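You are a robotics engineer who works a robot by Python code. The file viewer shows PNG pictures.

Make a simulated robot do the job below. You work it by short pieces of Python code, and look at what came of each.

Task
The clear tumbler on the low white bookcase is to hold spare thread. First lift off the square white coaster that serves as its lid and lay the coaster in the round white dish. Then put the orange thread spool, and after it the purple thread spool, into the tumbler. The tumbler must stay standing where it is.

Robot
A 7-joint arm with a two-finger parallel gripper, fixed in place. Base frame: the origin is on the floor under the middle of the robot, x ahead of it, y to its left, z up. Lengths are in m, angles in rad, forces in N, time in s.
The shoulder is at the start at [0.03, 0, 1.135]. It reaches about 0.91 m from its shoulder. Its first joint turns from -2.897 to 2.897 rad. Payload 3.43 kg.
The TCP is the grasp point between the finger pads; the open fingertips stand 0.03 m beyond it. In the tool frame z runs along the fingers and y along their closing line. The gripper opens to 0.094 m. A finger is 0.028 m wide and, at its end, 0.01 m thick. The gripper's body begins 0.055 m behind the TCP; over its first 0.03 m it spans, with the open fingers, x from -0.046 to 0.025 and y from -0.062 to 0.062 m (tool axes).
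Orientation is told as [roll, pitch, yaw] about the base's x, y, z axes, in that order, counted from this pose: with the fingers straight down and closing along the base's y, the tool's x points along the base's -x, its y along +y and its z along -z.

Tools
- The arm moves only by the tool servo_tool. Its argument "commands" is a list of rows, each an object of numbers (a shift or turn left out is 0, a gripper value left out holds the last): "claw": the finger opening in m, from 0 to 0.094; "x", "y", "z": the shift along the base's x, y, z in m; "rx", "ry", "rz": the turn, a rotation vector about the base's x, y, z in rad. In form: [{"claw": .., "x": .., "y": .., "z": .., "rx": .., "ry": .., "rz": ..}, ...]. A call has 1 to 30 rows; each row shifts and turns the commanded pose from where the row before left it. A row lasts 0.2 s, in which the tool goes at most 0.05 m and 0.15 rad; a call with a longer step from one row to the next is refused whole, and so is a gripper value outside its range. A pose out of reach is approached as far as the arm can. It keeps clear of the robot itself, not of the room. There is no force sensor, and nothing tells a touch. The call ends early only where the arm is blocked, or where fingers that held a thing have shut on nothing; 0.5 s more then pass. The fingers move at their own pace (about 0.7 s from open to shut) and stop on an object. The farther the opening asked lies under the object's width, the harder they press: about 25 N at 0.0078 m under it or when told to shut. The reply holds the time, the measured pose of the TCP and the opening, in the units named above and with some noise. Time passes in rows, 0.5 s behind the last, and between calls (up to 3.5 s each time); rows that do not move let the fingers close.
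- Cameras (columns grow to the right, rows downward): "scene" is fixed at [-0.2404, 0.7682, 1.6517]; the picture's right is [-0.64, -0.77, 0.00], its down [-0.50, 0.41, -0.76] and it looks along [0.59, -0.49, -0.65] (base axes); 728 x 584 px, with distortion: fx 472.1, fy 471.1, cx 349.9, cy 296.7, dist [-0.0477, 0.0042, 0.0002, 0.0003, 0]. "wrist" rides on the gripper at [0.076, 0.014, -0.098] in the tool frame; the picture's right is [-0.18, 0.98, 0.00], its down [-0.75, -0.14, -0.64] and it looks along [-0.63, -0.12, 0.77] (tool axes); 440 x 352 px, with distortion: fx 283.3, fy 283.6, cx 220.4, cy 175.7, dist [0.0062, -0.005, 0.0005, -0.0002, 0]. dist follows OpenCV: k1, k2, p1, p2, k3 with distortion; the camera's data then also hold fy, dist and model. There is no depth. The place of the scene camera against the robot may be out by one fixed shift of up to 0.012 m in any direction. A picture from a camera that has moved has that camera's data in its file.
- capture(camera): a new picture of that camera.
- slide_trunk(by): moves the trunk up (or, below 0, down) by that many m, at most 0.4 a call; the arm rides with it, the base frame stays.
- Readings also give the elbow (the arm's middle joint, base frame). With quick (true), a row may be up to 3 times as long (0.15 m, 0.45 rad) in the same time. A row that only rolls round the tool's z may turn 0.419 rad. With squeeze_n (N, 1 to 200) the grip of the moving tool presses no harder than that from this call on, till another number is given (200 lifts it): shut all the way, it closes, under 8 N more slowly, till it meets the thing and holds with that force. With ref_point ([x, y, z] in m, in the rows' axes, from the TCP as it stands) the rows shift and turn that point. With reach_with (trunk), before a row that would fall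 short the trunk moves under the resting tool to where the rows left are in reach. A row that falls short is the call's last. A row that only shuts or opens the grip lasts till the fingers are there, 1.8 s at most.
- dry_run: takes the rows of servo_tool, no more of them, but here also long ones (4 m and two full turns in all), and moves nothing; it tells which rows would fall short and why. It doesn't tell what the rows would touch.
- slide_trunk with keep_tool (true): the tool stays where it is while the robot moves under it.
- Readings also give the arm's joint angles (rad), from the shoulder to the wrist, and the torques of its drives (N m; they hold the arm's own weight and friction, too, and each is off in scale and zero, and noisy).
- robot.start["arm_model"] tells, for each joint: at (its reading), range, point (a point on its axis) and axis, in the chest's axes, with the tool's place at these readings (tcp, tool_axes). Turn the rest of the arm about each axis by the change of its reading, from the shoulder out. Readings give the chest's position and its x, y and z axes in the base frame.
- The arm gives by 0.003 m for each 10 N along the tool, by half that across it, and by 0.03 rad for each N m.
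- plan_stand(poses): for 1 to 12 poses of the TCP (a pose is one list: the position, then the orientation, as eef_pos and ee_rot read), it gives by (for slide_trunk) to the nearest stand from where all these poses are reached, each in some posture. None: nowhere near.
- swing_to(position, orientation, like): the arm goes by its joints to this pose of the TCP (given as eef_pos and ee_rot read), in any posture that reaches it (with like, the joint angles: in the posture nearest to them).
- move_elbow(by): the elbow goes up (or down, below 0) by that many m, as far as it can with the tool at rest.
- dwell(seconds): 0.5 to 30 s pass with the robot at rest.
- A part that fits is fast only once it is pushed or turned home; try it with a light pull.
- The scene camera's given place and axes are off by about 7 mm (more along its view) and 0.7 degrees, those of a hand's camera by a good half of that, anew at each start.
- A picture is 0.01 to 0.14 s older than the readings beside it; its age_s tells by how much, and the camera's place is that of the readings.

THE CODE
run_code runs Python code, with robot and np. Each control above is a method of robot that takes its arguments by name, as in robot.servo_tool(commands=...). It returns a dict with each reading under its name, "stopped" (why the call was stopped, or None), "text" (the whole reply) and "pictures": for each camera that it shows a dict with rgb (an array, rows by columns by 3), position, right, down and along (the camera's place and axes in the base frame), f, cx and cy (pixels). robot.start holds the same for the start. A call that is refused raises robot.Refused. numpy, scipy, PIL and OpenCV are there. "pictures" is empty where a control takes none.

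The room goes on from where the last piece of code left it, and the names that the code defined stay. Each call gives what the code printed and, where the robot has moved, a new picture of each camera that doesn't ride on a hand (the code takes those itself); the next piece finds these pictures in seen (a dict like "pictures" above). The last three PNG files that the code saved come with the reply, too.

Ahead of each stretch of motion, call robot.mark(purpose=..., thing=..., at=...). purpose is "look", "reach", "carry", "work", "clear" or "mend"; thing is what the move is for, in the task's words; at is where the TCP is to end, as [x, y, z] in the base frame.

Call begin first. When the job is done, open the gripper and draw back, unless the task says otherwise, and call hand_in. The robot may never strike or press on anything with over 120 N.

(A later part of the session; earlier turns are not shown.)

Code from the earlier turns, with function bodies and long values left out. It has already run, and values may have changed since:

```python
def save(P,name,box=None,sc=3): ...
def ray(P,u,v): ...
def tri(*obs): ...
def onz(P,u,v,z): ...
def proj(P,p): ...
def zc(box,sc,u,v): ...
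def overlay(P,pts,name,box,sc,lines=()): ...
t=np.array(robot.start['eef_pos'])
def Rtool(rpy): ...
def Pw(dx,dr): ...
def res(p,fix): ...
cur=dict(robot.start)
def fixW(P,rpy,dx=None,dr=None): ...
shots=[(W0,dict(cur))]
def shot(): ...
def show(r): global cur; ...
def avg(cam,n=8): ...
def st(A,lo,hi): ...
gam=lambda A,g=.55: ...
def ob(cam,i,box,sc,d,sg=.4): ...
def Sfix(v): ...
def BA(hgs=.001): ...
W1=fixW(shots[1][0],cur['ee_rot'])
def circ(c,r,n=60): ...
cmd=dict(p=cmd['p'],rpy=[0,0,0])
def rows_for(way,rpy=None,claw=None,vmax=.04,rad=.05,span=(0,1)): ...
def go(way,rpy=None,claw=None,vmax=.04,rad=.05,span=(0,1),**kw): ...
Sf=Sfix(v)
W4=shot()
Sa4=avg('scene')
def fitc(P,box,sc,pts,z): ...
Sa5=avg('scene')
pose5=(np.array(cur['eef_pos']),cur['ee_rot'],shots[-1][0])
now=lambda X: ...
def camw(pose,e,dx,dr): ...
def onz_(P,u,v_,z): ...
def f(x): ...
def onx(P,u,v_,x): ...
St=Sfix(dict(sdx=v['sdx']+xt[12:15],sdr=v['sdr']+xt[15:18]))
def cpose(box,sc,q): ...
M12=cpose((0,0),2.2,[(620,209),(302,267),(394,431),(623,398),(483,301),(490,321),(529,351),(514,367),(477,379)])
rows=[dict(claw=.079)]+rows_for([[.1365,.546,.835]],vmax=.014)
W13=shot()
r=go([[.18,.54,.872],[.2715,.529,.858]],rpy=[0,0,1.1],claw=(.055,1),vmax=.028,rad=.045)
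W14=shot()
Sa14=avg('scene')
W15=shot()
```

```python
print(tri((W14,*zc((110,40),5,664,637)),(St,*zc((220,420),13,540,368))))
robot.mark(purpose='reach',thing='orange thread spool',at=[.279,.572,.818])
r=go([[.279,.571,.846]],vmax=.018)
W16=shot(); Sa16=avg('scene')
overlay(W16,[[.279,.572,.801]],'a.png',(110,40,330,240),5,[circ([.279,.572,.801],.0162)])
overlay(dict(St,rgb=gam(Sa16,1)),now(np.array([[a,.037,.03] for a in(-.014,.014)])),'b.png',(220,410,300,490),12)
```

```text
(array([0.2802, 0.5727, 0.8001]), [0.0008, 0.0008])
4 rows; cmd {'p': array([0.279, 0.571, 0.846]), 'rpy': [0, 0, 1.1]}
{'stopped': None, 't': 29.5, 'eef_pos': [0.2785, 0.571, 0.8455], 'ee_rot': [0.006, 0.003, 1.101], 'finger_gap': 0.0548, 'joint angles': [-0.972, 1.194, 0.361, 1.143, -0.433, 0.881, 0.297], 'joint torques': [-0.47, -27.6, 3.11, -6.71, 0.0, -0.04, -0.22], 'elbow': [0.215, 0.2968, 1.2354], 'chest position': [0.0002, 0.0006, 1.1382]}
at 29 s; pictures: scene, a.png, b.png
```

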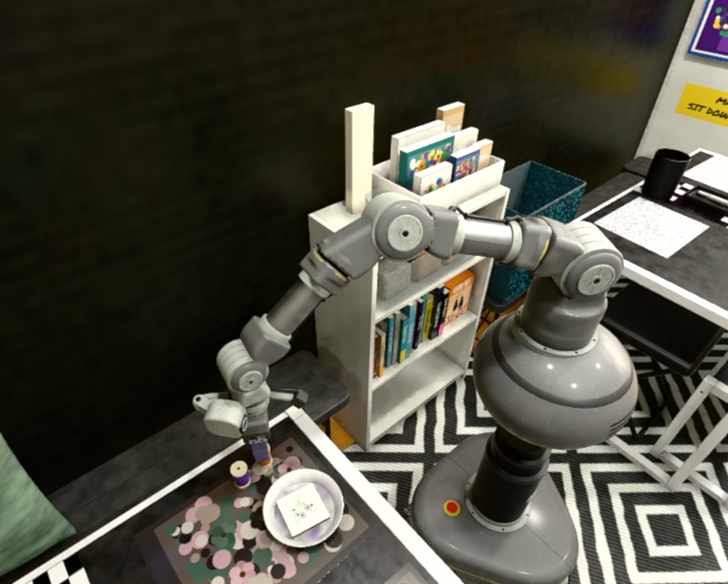

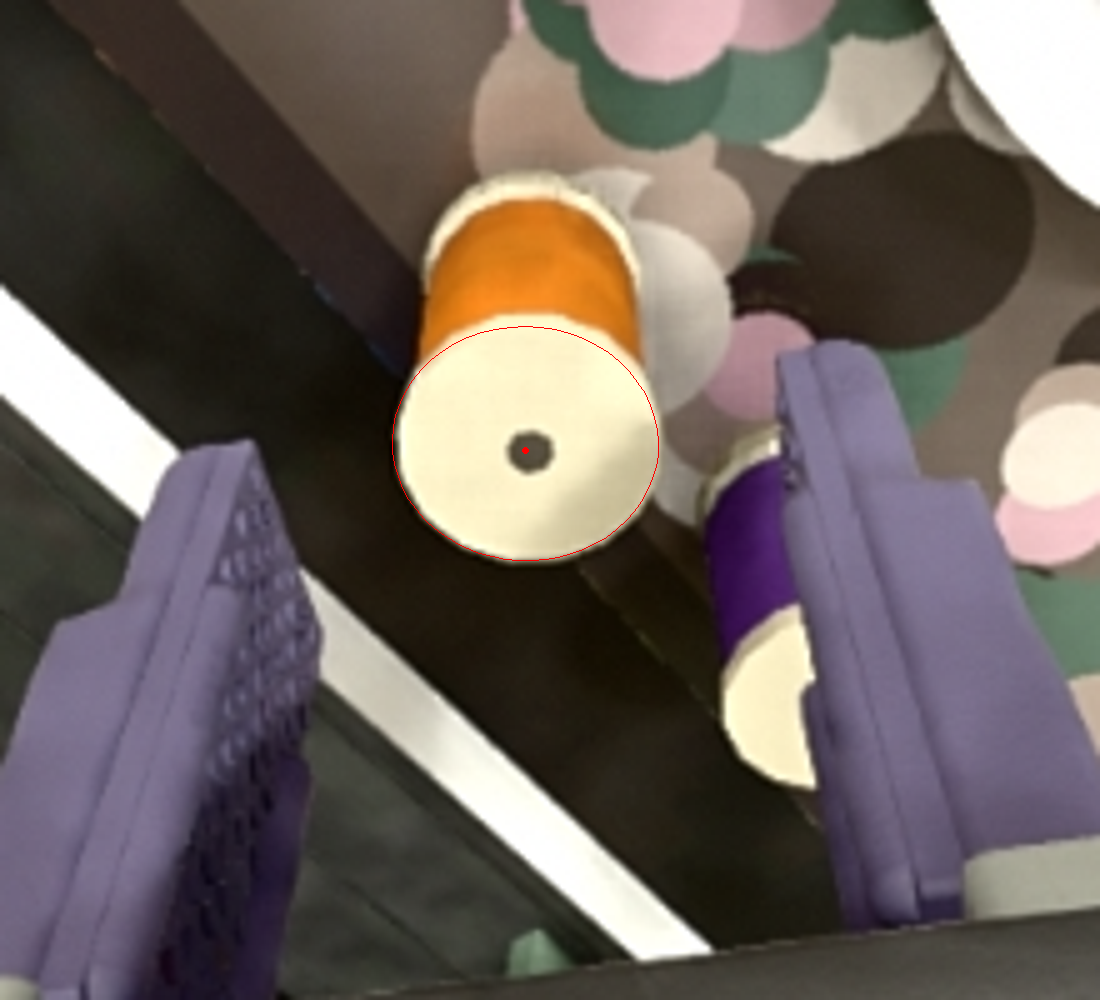

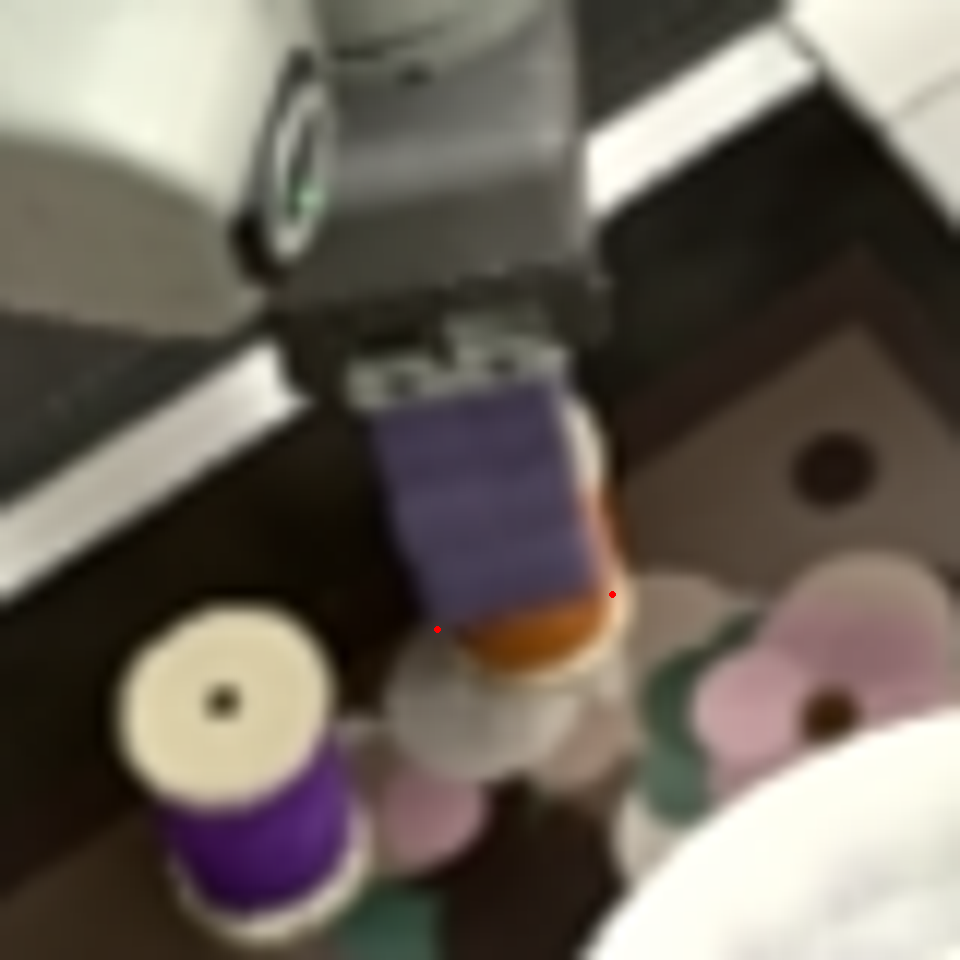

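```python
robot.mark(purpose='reach',thing='orange thread spool',at=[.279,.572,.819])
rows=rows_for([[.279,.572,.819]],vmax=.013)+[{},dict(claw=.023)]
r=robot.servo_tool(commands=rows,squeeze_n=15); cmd['p']=np.array([.279,.572,.819]); show(r)
og=(np.array(cur['eef_pos']),cur['ee_rot'])
W17=shot(); overlay(W17,[[.279,.572,.801]],'a.png',(110,40,330,240),5,[circ([.279,.572,.801],.0162)])
print('block',[onz(Sf,*zc((300,90),6,*q),.930) for q in ((315,742),(275,718))])
```

```text
{'stopped': None, 't': 32.2, 'eef_pos': [0.2791, 0.5723, 0.8177], 'ee_rot': [0.004, -0.004, 1.101], 'finger_gap': 0.0301, 'joint angles': [-0.983, 1.248, 0.347, 1.114, -0.442, 0.845, 0.298], 'joint torques': [-0.51, -27.01, 2.72, -6.95, 0.05, -0.02, -0.24], 'elbow': [0.2139, 0.3049, 1.2187], 'chest position': [0.0001, 0.0005, 1.1382]}
block [array([ 0.6903, -0.0124,  0.93  ]), array([ 0.7205, -0.0121,  0.93  ])]
at 32 s; pictures: scene, a.png
```

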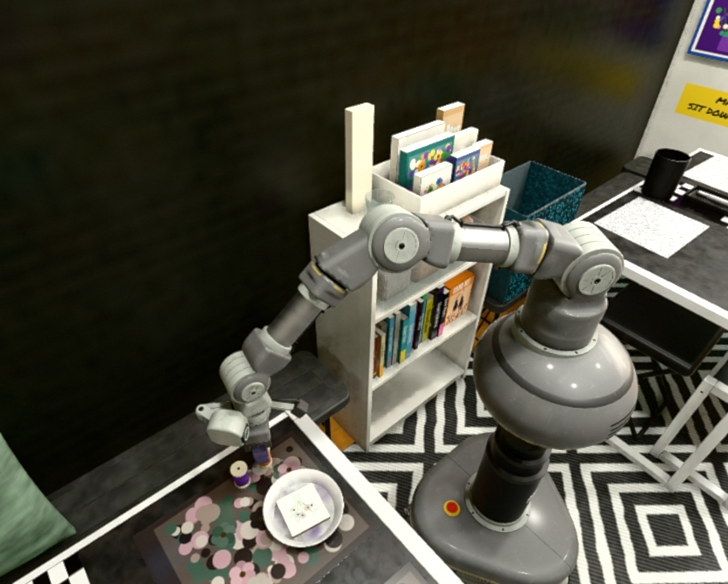

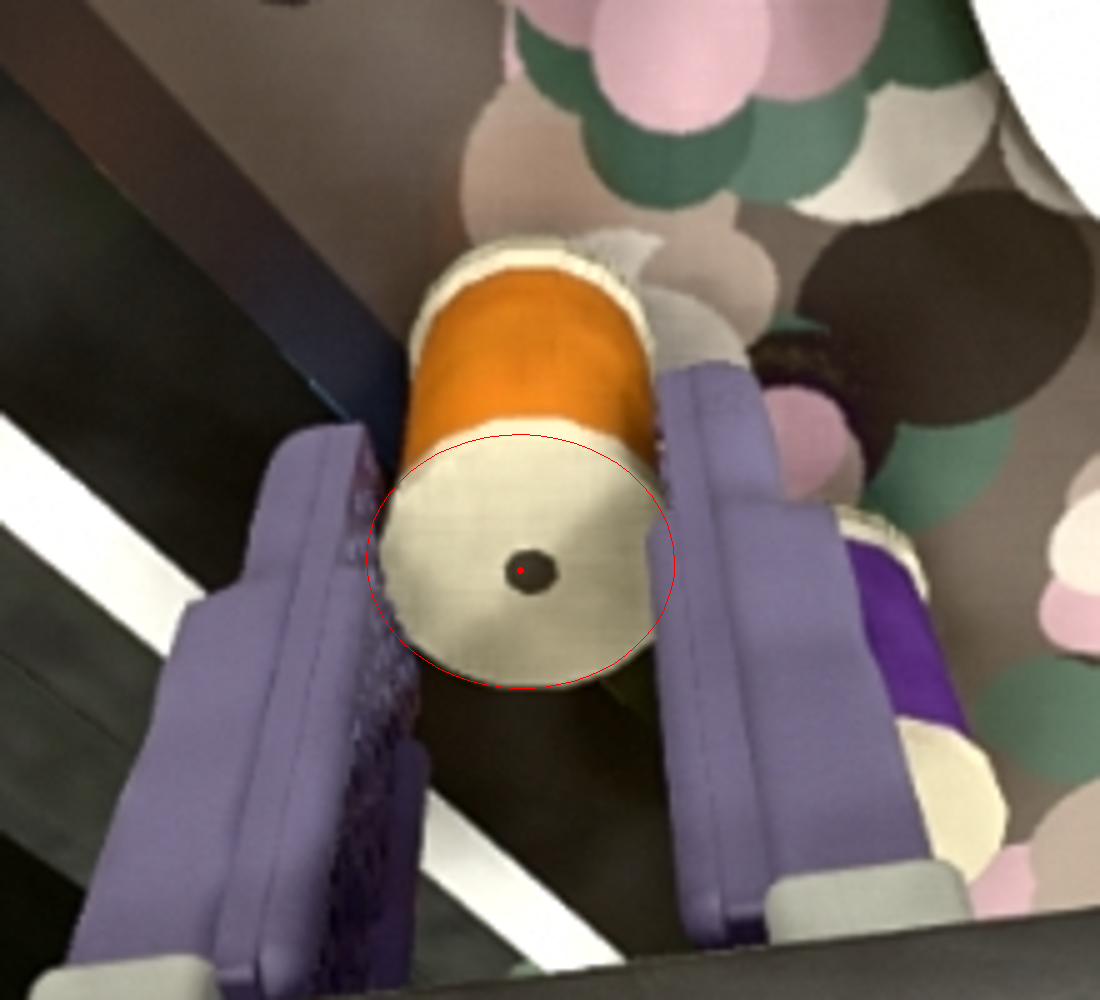

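```python
Sa17=avg('scene'); save(gam(Sa17,.8),'a.png',(185,345,315,475),8); save(gam(Sa5,.8),'b.png',(290,360,420,490),8); save(gam(Sa4,.8),'c.png',(345,70,445,200),8)
```

```text
at 32 s; pictures: a.png, b.png, c.png
```

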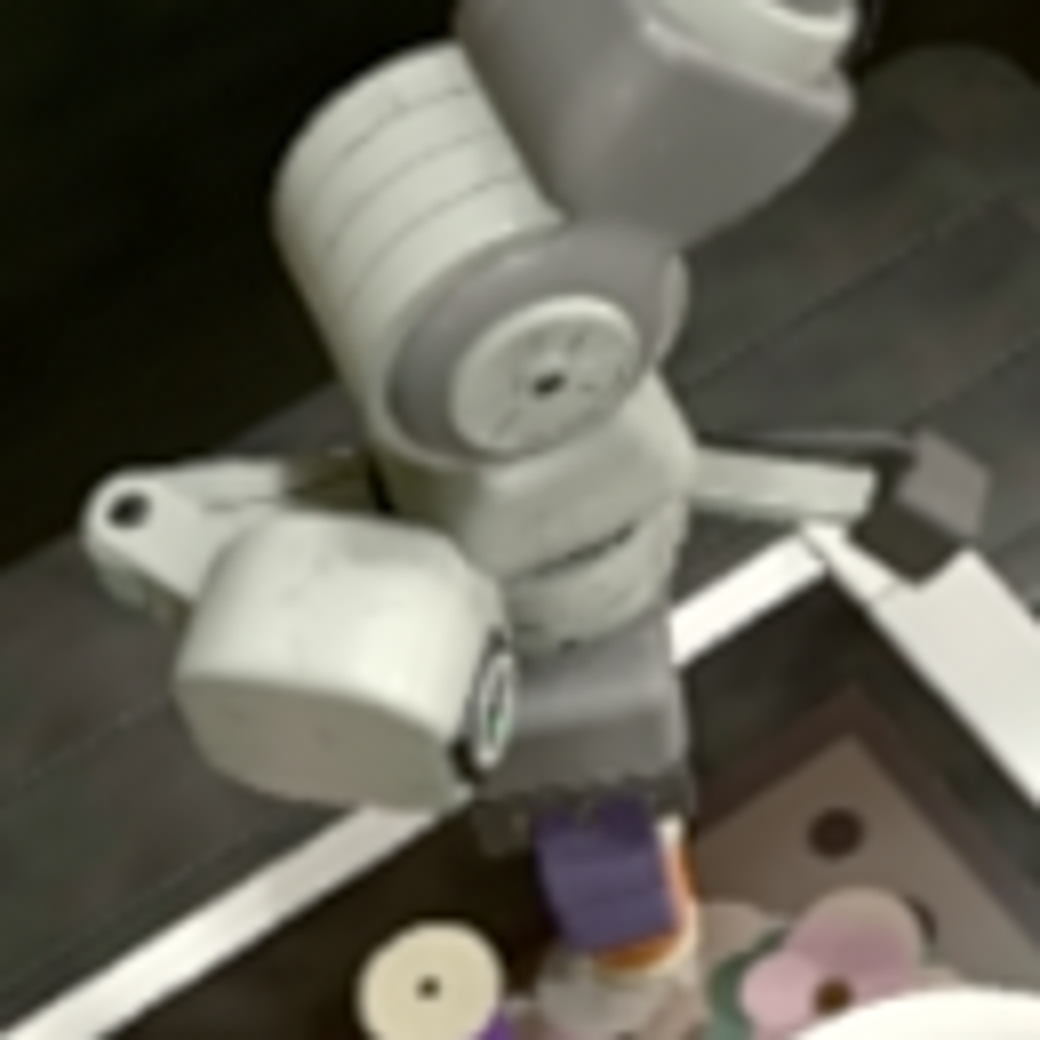

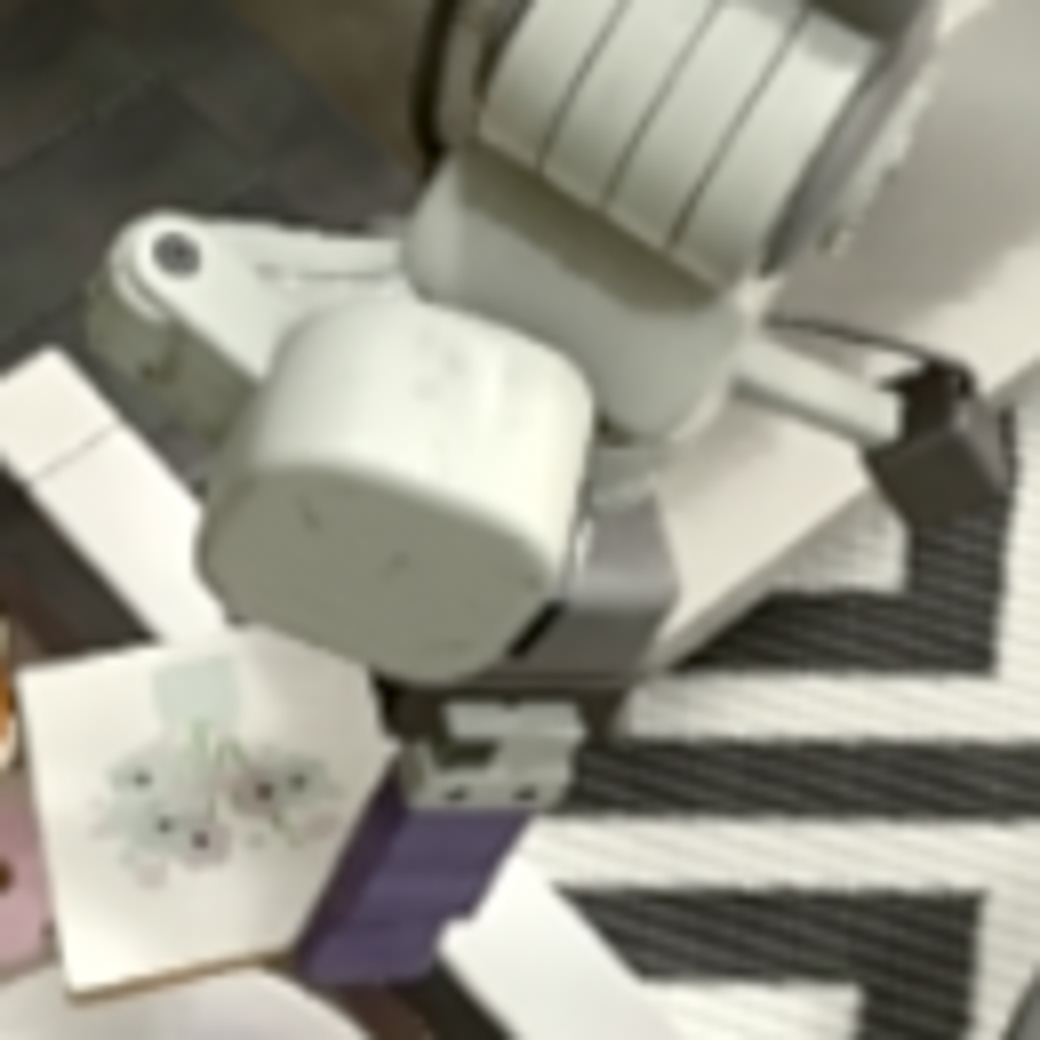

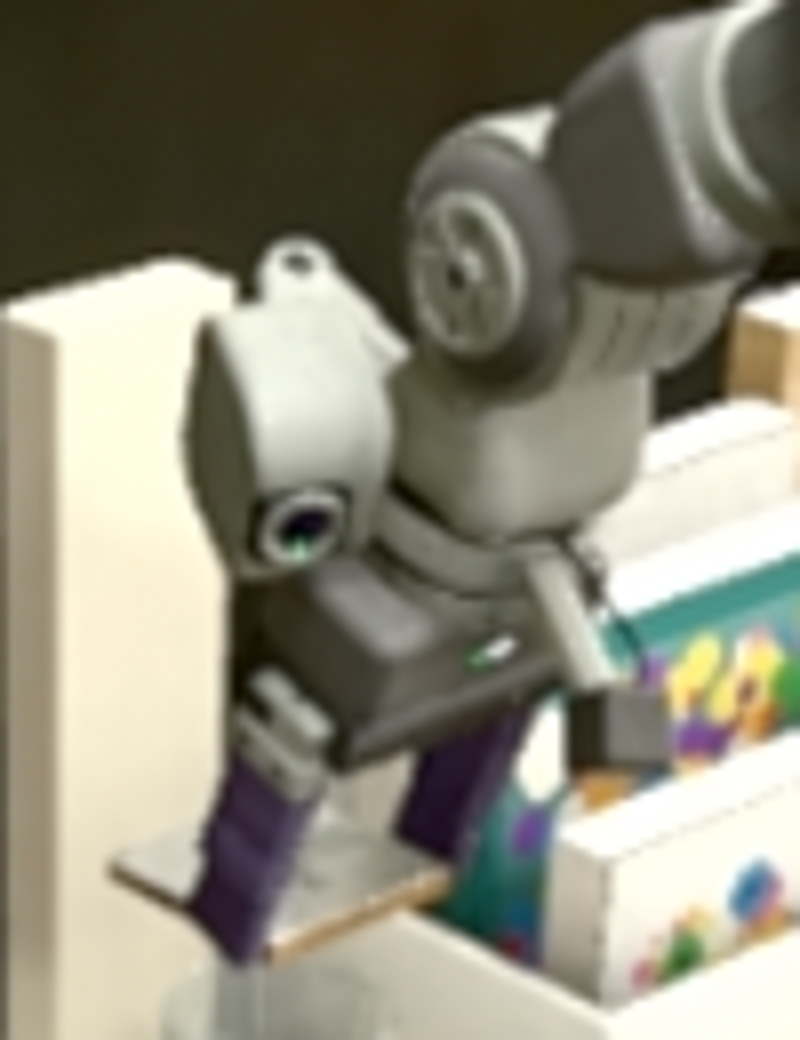

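```python
def intool(P,p,rpy):
    R=Rtool(rpy); return dict(P,position=R.T@(P['position']-p),right=R.T@P['right'],down=R.T@P['down'],along=R.T@P['along'])
A=intool(St,*og); B=intool(St,*pose5[:2]); C=intool(Sf,np.array(shots[4][1]['eef_pos']),shots[4][1]['ee_rot']); D_=intool(Sf,t,robot.start['ee_rot'])
print(shots[4][1]['eef_pos'])
print('pivot',tri((A,*zc((185,345),8,128,510)),(B,*zc((290,360),8,177,253)),(C,*zc((345,70),8,298,263))))
print('lens',tri((A,*zc((185,345),8,493,707)),(C,*zc((345,70),8,305,525)),(D_,*zc((220,0),5,168,424))))
print('corner',tri((A,*zc((185,345),8,178,680)),(B,*zc((290,360),8,205,510)),(C,*zc((345,70),8,208,320)),(D_,*zc((220,0),5,55,268))))
print('block top',tri((W4,*zc((0,0),2.5,585,580)),(Sf,*zc((300,90),6,314,560))))
for q in ((405,600),(410,470),(583,490),(586,578)): print(onx(W4,*zc((0,0),2.5,*q),.69))
print('block foot',onz(W4,*zc((130,0),6,556,645),.93),onz(W4,*zc((130,0),6,225,700),.93),onz(W1,*zc((130,25),7,600,843),.93))
```

```text
[0.538, -0.0014, 1.1187]
pivot (array([-0.0867,  0.001 , -0.1432]), [0.0008, 0.0016, 0.0016])
lens (array([-0.0148,  0.0525, -0.1197]), [0.0004, 0.0005, 0.0002])
corner (array([-0.0809,  0.0459, -0.1401]), [0.0034, 0.009, 0.0042, 0.0062])
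block top (array([0.6684, 0.003 , 1.0733]), [0.0288, 0.0288])
[ 0.69   -0.0833  1.0931]
[ 0.69   -0.0836  1.0327]
[ 0.69   -0.0064  1.0545]
[ 0.69   -0.0087  1.0932]
block foot [ 0.6856 -0.0085  0.93  ] [ 0.685  -0.0812  0.93  ] [ 0.6854 -0.0117  0.93  ]
at 32 s; pictures: none, as the robot has not moved
```

```python
robot.mark(purpose='carry',thing='orange thread spool',at=[.569,-.0046,1.008])
r=go([[.281,.565,.95],[.47,.25,1.15],[.569,-.0046,1.16],[.569,-.0046,1.125]],rpy=[0,0,.8],vmax=.044,rad=.09,span=(.1,.8))
W18=shot(); Wa18=avg('wrist'); Sa18=avg('scene')
TC=np.array([.5689,-.0046,1.0415])
overlay(dict(W18,rgb=gam(Wa18,1.5)),[],'a.png',(110,0,330,200),5,[circ(TC,.0394)])
overlay(dict(Sf,rgb=gam(Sa18,1)),now(np.array([[a,.025,.03] for a in(-.014,.014)]+[[0,0,.067]])),'b.png',(340,140,420,245),10,[circ(TC,.0394)])
```

```text
22 rows; cmd {'p': array([ 0.569 , -0.0046,  1.125 ]), 'rpy': [0, 0, 0.8]}
{'stopped': None, 't': 37.1, 'eef_pos': [0.5686, -0.0071, 1.124], 'ee_rot': [0.0, 0.001, 0.8], 'finger_gap': 0.0301, 'joint angles': [0.206, 0.548, 0.29, 1.461, -0.164, 1.159, -0.693], 'joint torques': [-0.03, -21.43, 1.99, -8.44, 0.11, -0.01, -0.22], 'elbow': [0.2501, -0.0372, 1.4292], 'chest position': [0.0003, 0.0003, 1.1385]}
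at 37 s; pictures: scene, a.png, b.png
```

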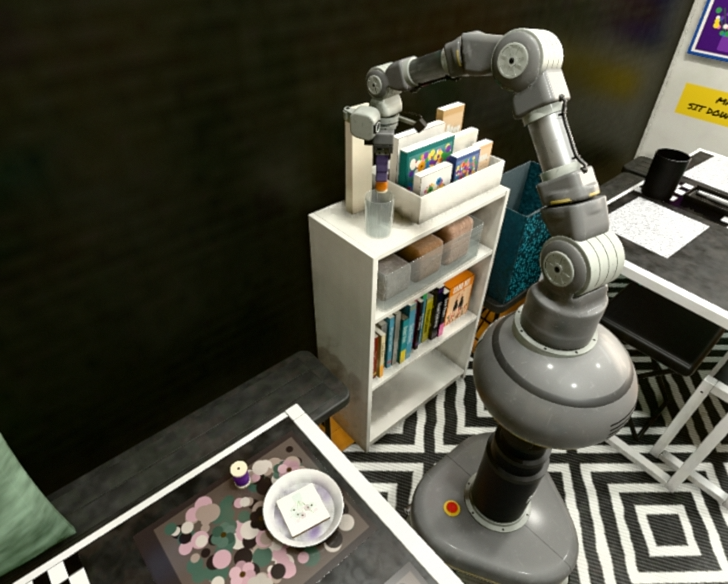

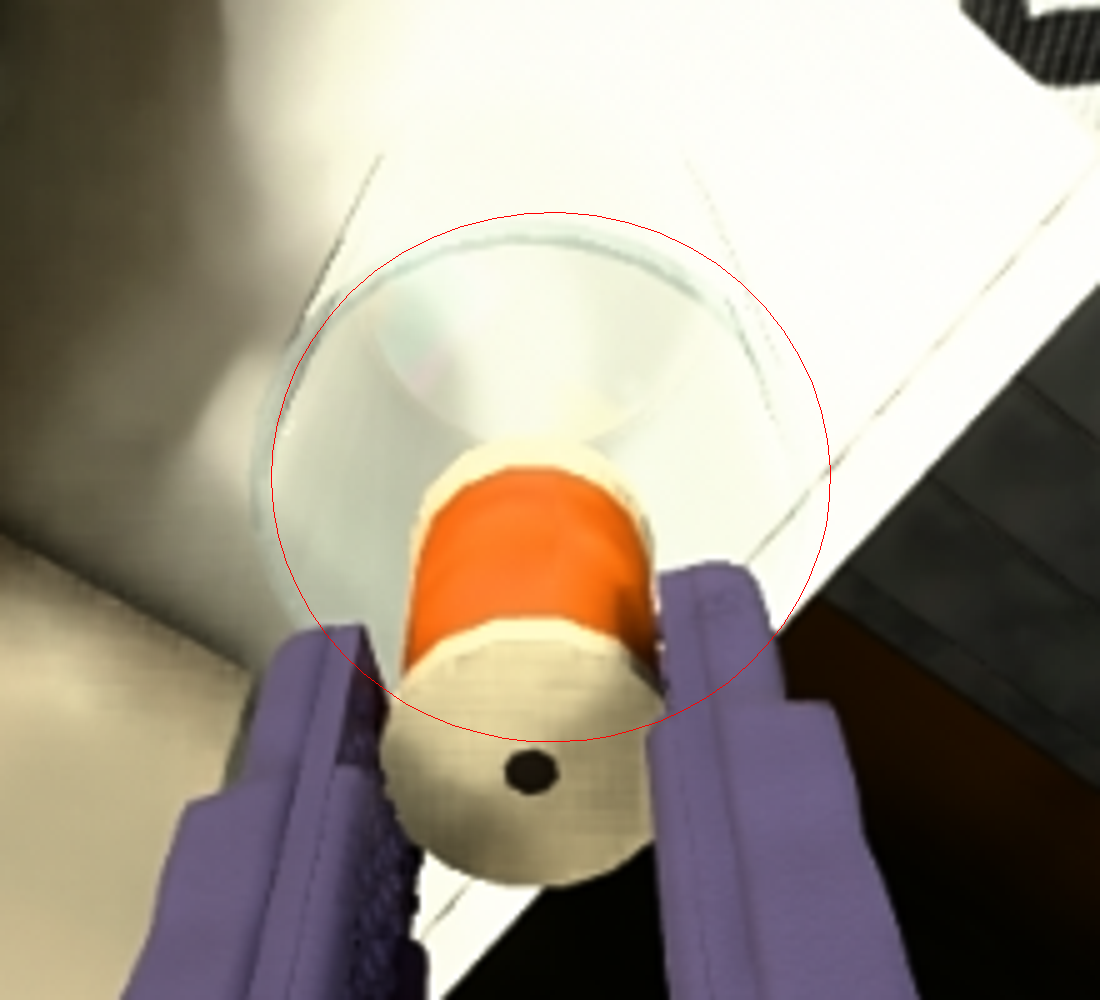

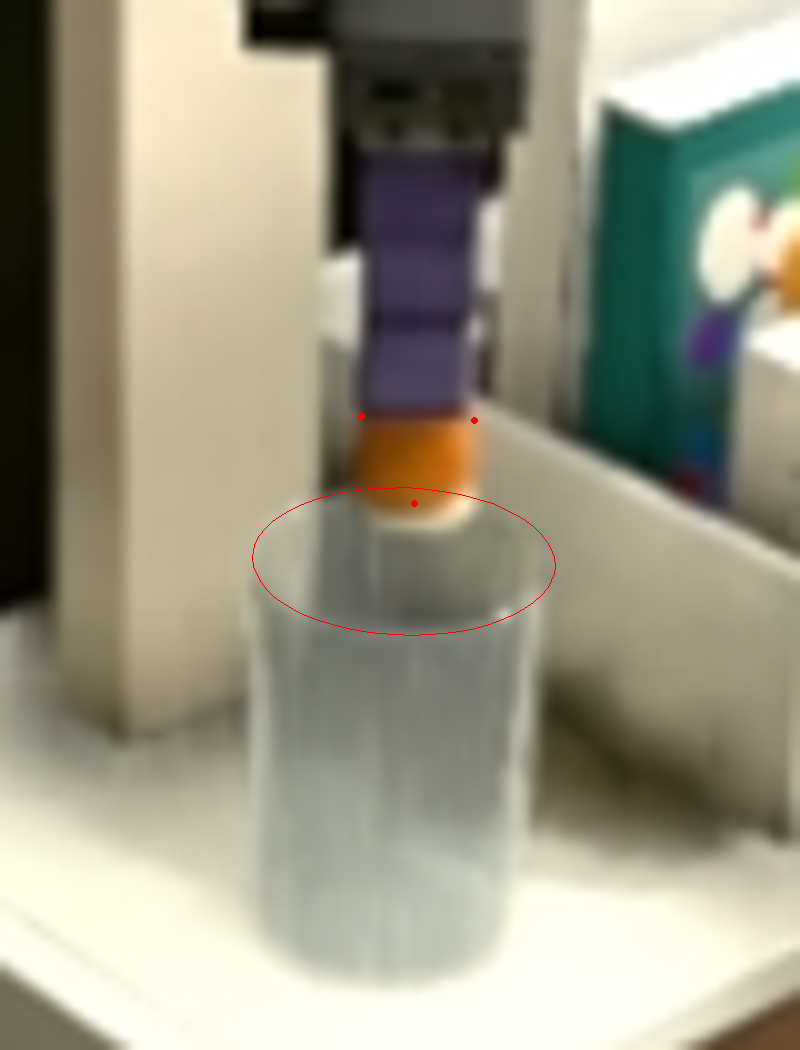

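```python
o18=[(300,620),(262,545),(250,470),(262,400),(288,340),(340,288),(400,250),(470,226),(530,219),(600,228),(660,252)]
i18=[(283,420),(305,355),(360,297),(430,260),(530,243),(620,258),(690,297),(740,345),(780,420)]
c,_=fitc(W18,(110,0),5,o18,1.0415); c2,_=fitc(W18,(110,0),5,i18,1.0415); print(c,c2)
d=(c[:2]+c2[:2])/2-np.array(cur['eef_pos'][:2]); print(d)
assert np.linalg.norm(d)<.006
tg=[cmd['p'][0]+d[0],cmd['p'][1]+d[1],1.052]
robot.mark(purpose='carry',thing='orange thread spool',at=[float(tg[0]),float(tg[1]),1.008])
r=go([tg],vmax=.018)
W19=shot(); Wa19=avg('wrist'); Sa19=avg('scene')
T2=np.r_[cur['eef_pos'][:2],1.0415]
overlay(dict(W19,rgb=gam(Wa19,1.5)),[],'a.png',(100,40,340,270),4.5,[circ(T2,.0394)])
overlay(dict(Sf,rgb=gam(Sa19,1)),now(np.array([[a,.025,.03] for a in(-.014,.014)]+[[0,0,.067]])),'b.png',(340,140,420,245),10)
```

```text
[ 0.5709 -0.0076  0.0386] [ 0.5712 -0.0066  0.0367]
[0.0025 0.    ]
7 rows; cmd {'p': array([ 0.5715, -0.0046,  1.052 ]), 'rpy': [0, 0, 0.8]}
{'stopped': None, 't': 38.9, 'eef_pos': [0.5726, -0.005, 1.0515], 'ee_rot': [0.0, 0.001, 0.8], 'finger_gap': 0.0301, 'joint angles': [0.192, 0.637, 0.269, 1.541, -0.19, 0.993, -0.67], 'joint torques': [-0.31, -21.3, 1.93, -8.5, 0.13, 0.02, -0.21], 'elbow': [0.2737, -0.0371, 1.4047], 'chest position': [0.0004, 0.0003, 1.1385]}
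at 39 s; pictures: scene, a.png, b.png
```

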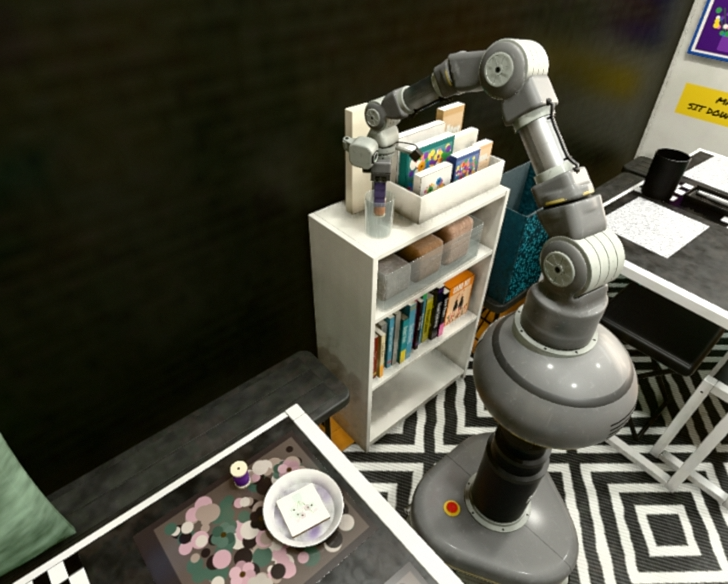

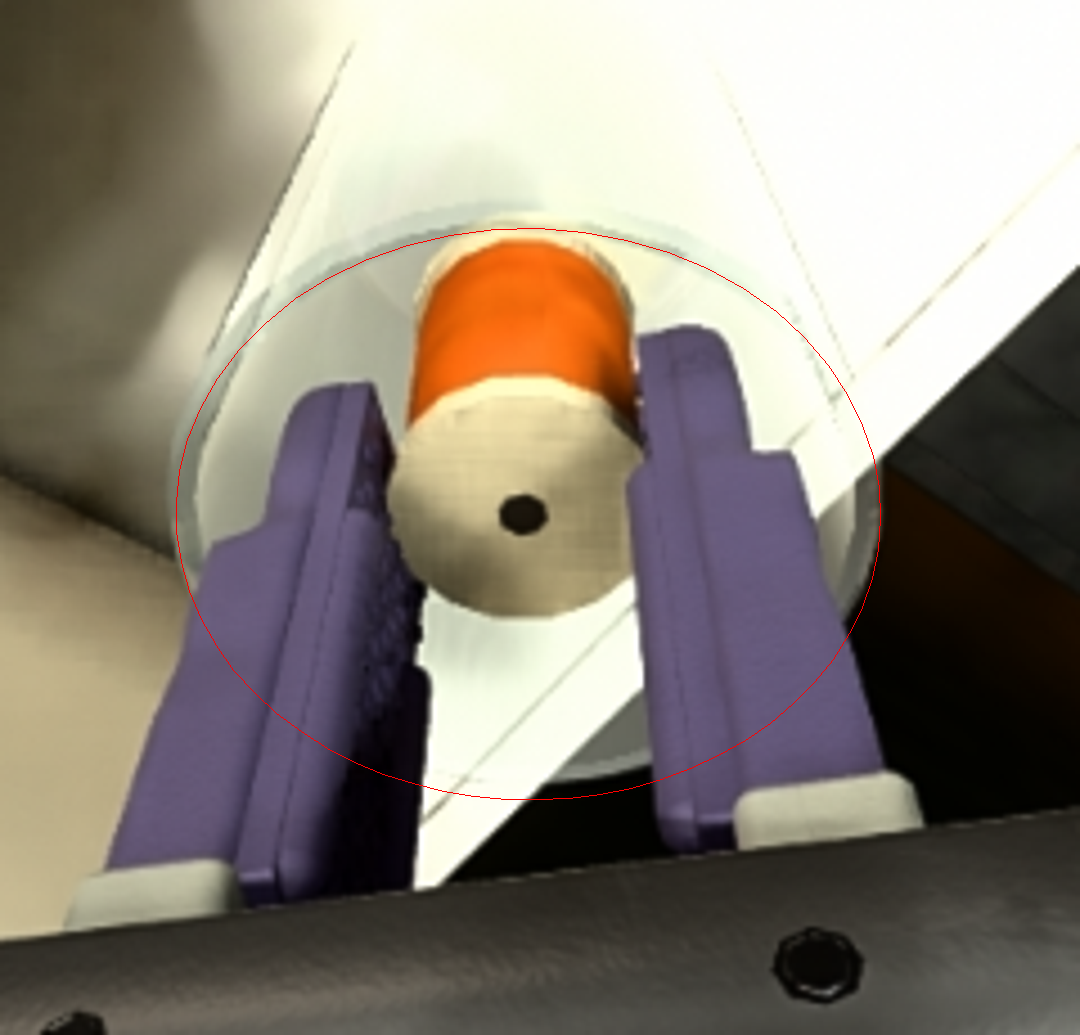

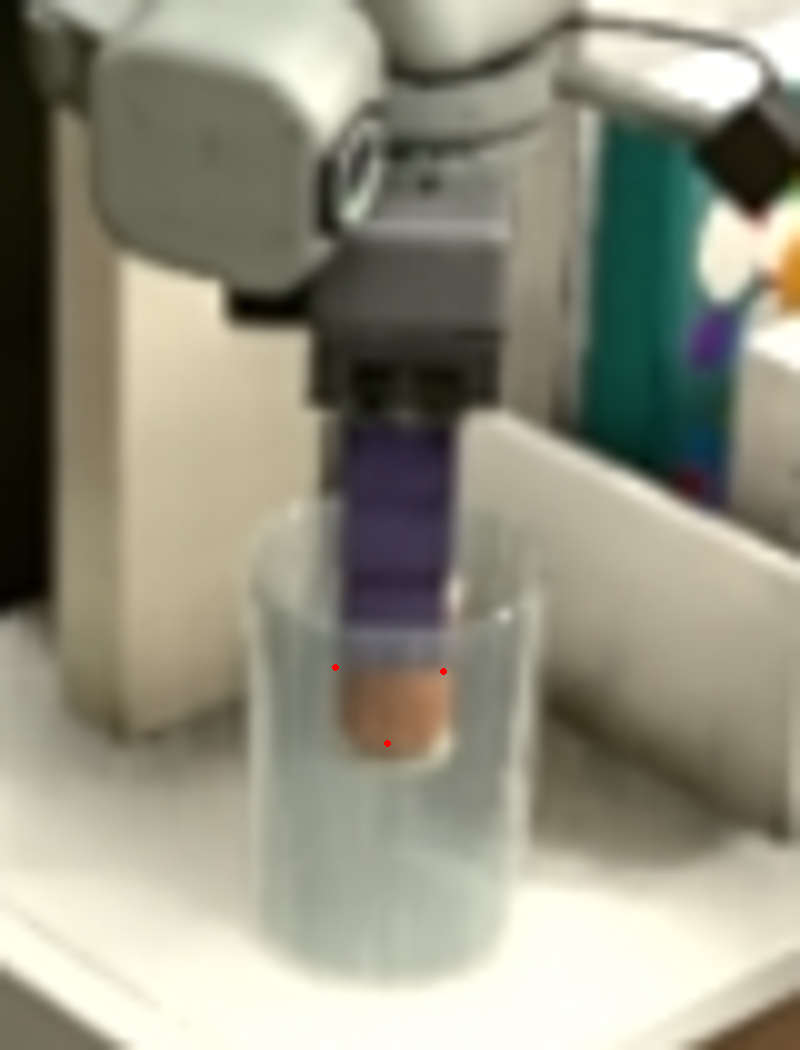

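```python
tg=[cmd['p'][0]-.0012,cmd['p'][1]-.0012,1.005]
robot.mark(purpose='carry',thing='orange thread spool',at=[float(a) for a in tg])
r=go([tg],vmax=.009)
W20=shot(); Wa20=avg('wrist'); Sa20=avg('scene')
T2=np.r_[cur['eef_pos'][:2],1.0415]
overlay(dict(W20,rgb=gam(Wa20,1.2)),[],'a.png',(80,40,360,290),4,[circ(T2,.0394)])
save(np.hstack([gam(Sa19,1)[170:245,350:410],gam(Sa20,1)[170:245,350:410]]),'b.png',None,10)
```

```text
8 rows; cmd {'p': array([ 0.5703, -0.0058,  1.005 ]), 'rpy': [0, 0, 0.8]}
{'stopped': None, 't': 40.8, 'eef_pos': [0.5696, -0.0065, 1.0049], 'ee_rot': [0.0, 0.001, 0.8], 'finger_gap': 0.0301, 'joint angles': [0.185, 0.696, 0.253, 1.585, -0.208, 0.887, -0.658], 'joint torques': [0.27, -22.42, 1.95, -7.35, 0.12, -0.01, -0.31], 'elbow': [0.2861, -0.0387, 1.3896], 'chest position': [0.0003, 0.0003, 1.1385]}
at 41 s; pictures: scene, a.png, b.png
```

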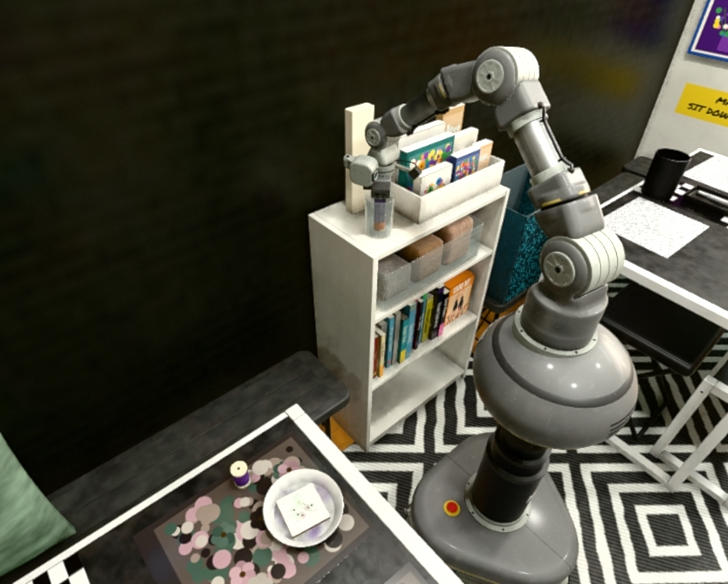

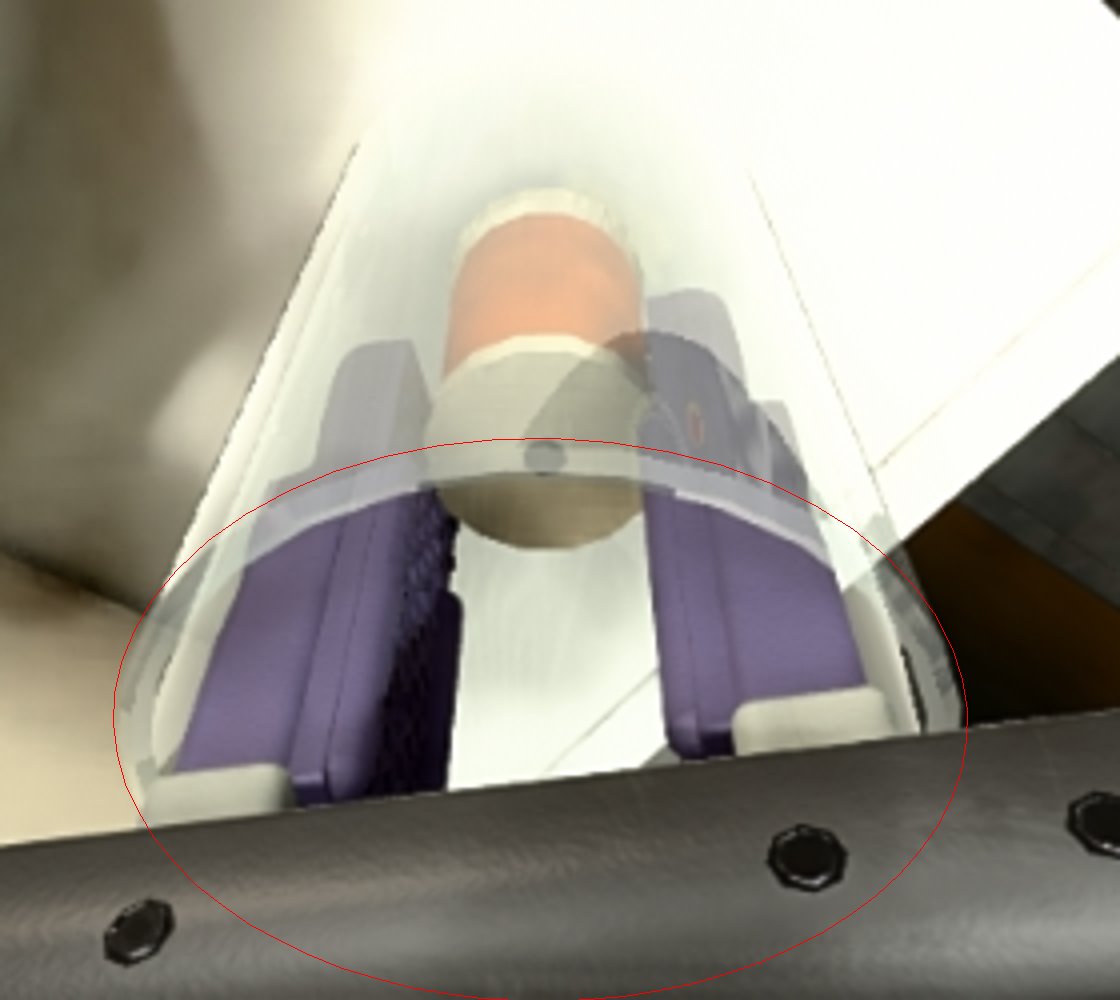

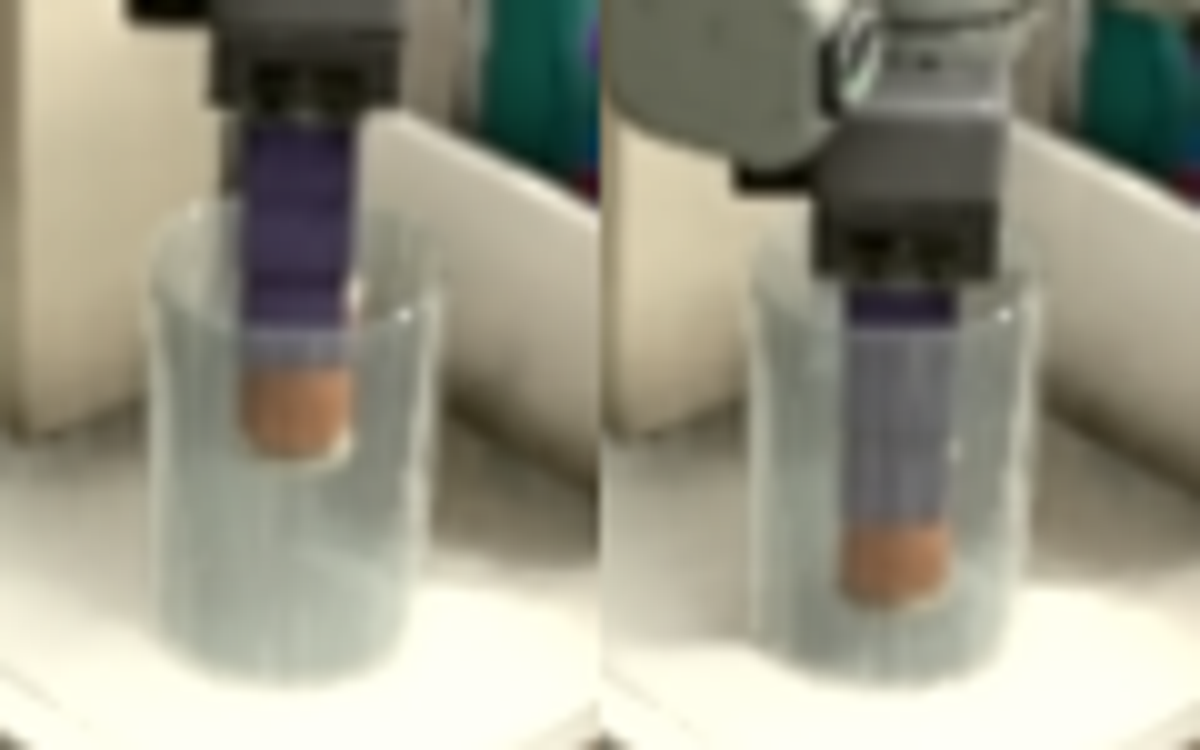

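```python
robot.mark(purpose='clear',thing='orange thread spool',at=[float(a) for a in cmd['p']])
r=robot.servo_tool(commands=[dict(claw=.034)]); show(r)
W21=shot(); Wa21=avg('wrist'); Sa21=avg('scene')
overlay(dict(W21,rgb=gam(Wa21,1.2)),[],'a.png',(80,40,360,290),4,[circ(T2,.0394)])
save(np.hstack([gam(Sa20,1)[170:245,350:410],gam(Sa21,1)[170:245,350:410]]),'b.png',None,10)
```

```text
{'stopped': None, 't': 41.4, 'eef_pos': [0.5702, -0.0058, 1.0047], 'ee_rot': [0.0, 0.001, 0.8], 'finger_gap': 0.0334, 'joint angles': [0.185, 0.696, 0.253, 1.588, -0.208, 0.887, -0.656], 'joint torques': [0.36, -21.94, 1.9, -7.89, 0.15, 0.12, -0.28], 'elbow': [0.2861, -0.0387, 1.3896], 'chest position': [0.0004, 0.0003, 1.1385]}
at 41 s; pictures: scene, a.png, b.png
```

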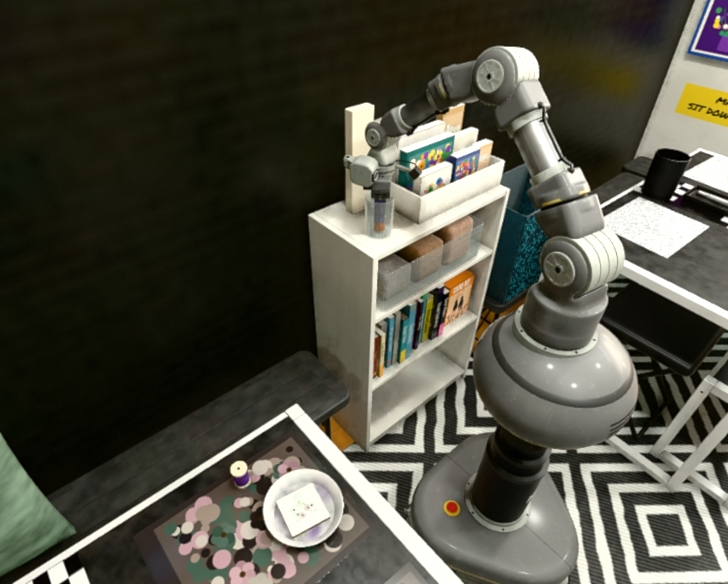

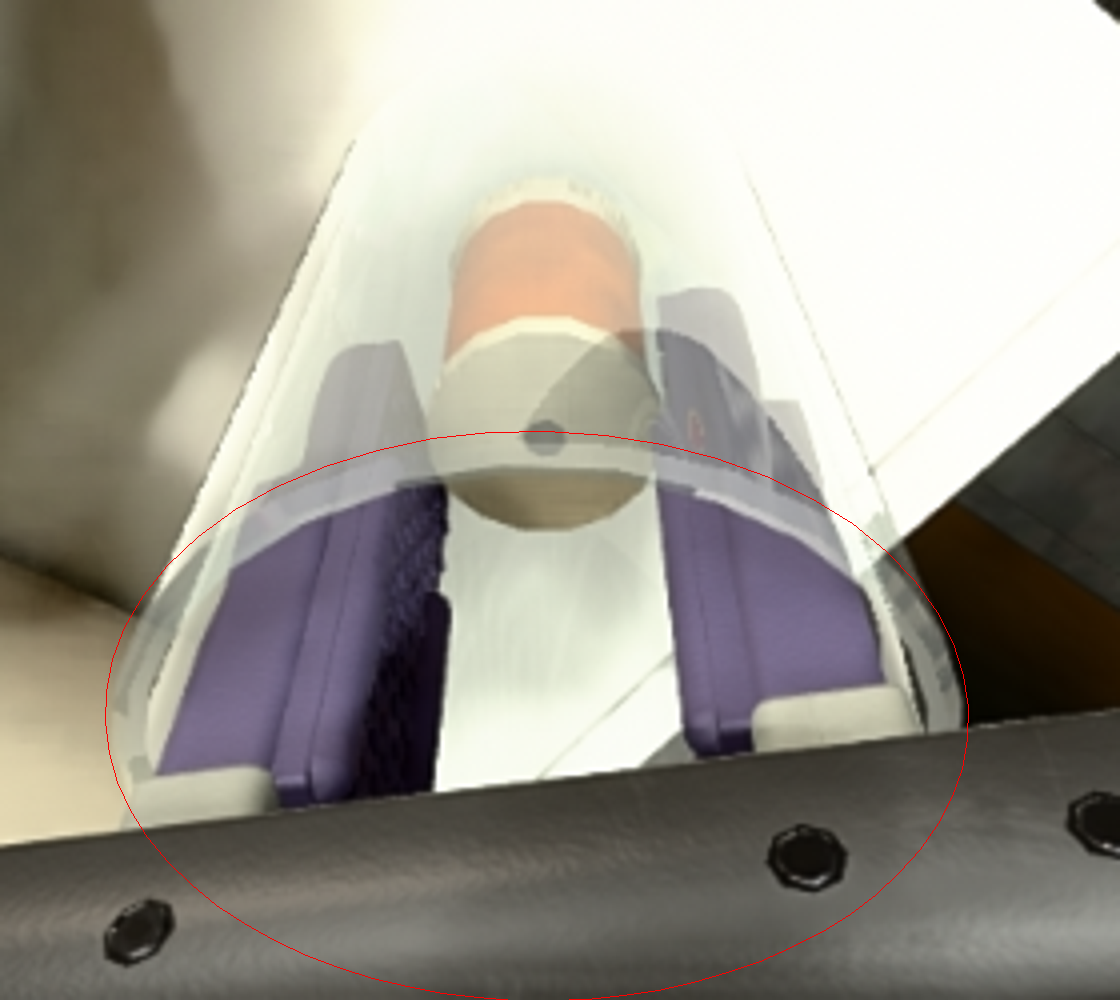

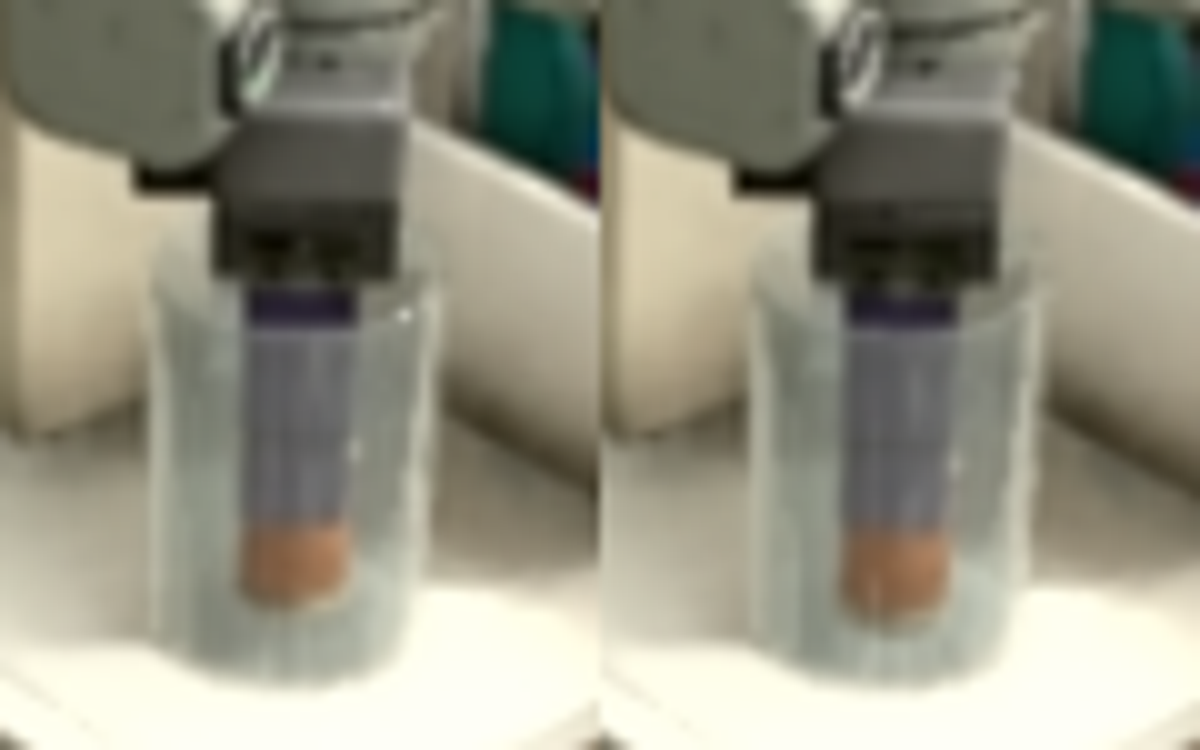

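```python
r=robot.dwell(seconds=.5); show(r)
Wa22=avg('wrist')
save(np.clip(128+3*(Wa21-Wa20),0,255).astype(np.uint8),'a.png',(80,40,360,290),3.5)
save(np.clip(128+3*(Wa22-Wa21),0,255).astype(np.uint8),'b.png',(80,40,360,290),3.5)
```

```text
{'stopped': None, 't': 41.9, 'eef_pos': [0.5702, -0.0059, 1.0047], 'ee_rot': [0.002, 0.001, 0.8], 'finger_gap': 0.0334, 'joint angles': [0.185, 0.696, 0.253, 1.587, -0.208, 0.887, -0.656], 'joint torques': [0.24, -22.53, 2.07, -7.63, 0.05, 0.03, -0.21], 'elbow': [0.2861, -0.0387, 1.3896], 'chest position': [0.0004, 0.0003, 1.1385]}
at 42 s; pictures: scene, a.png, b.png
```

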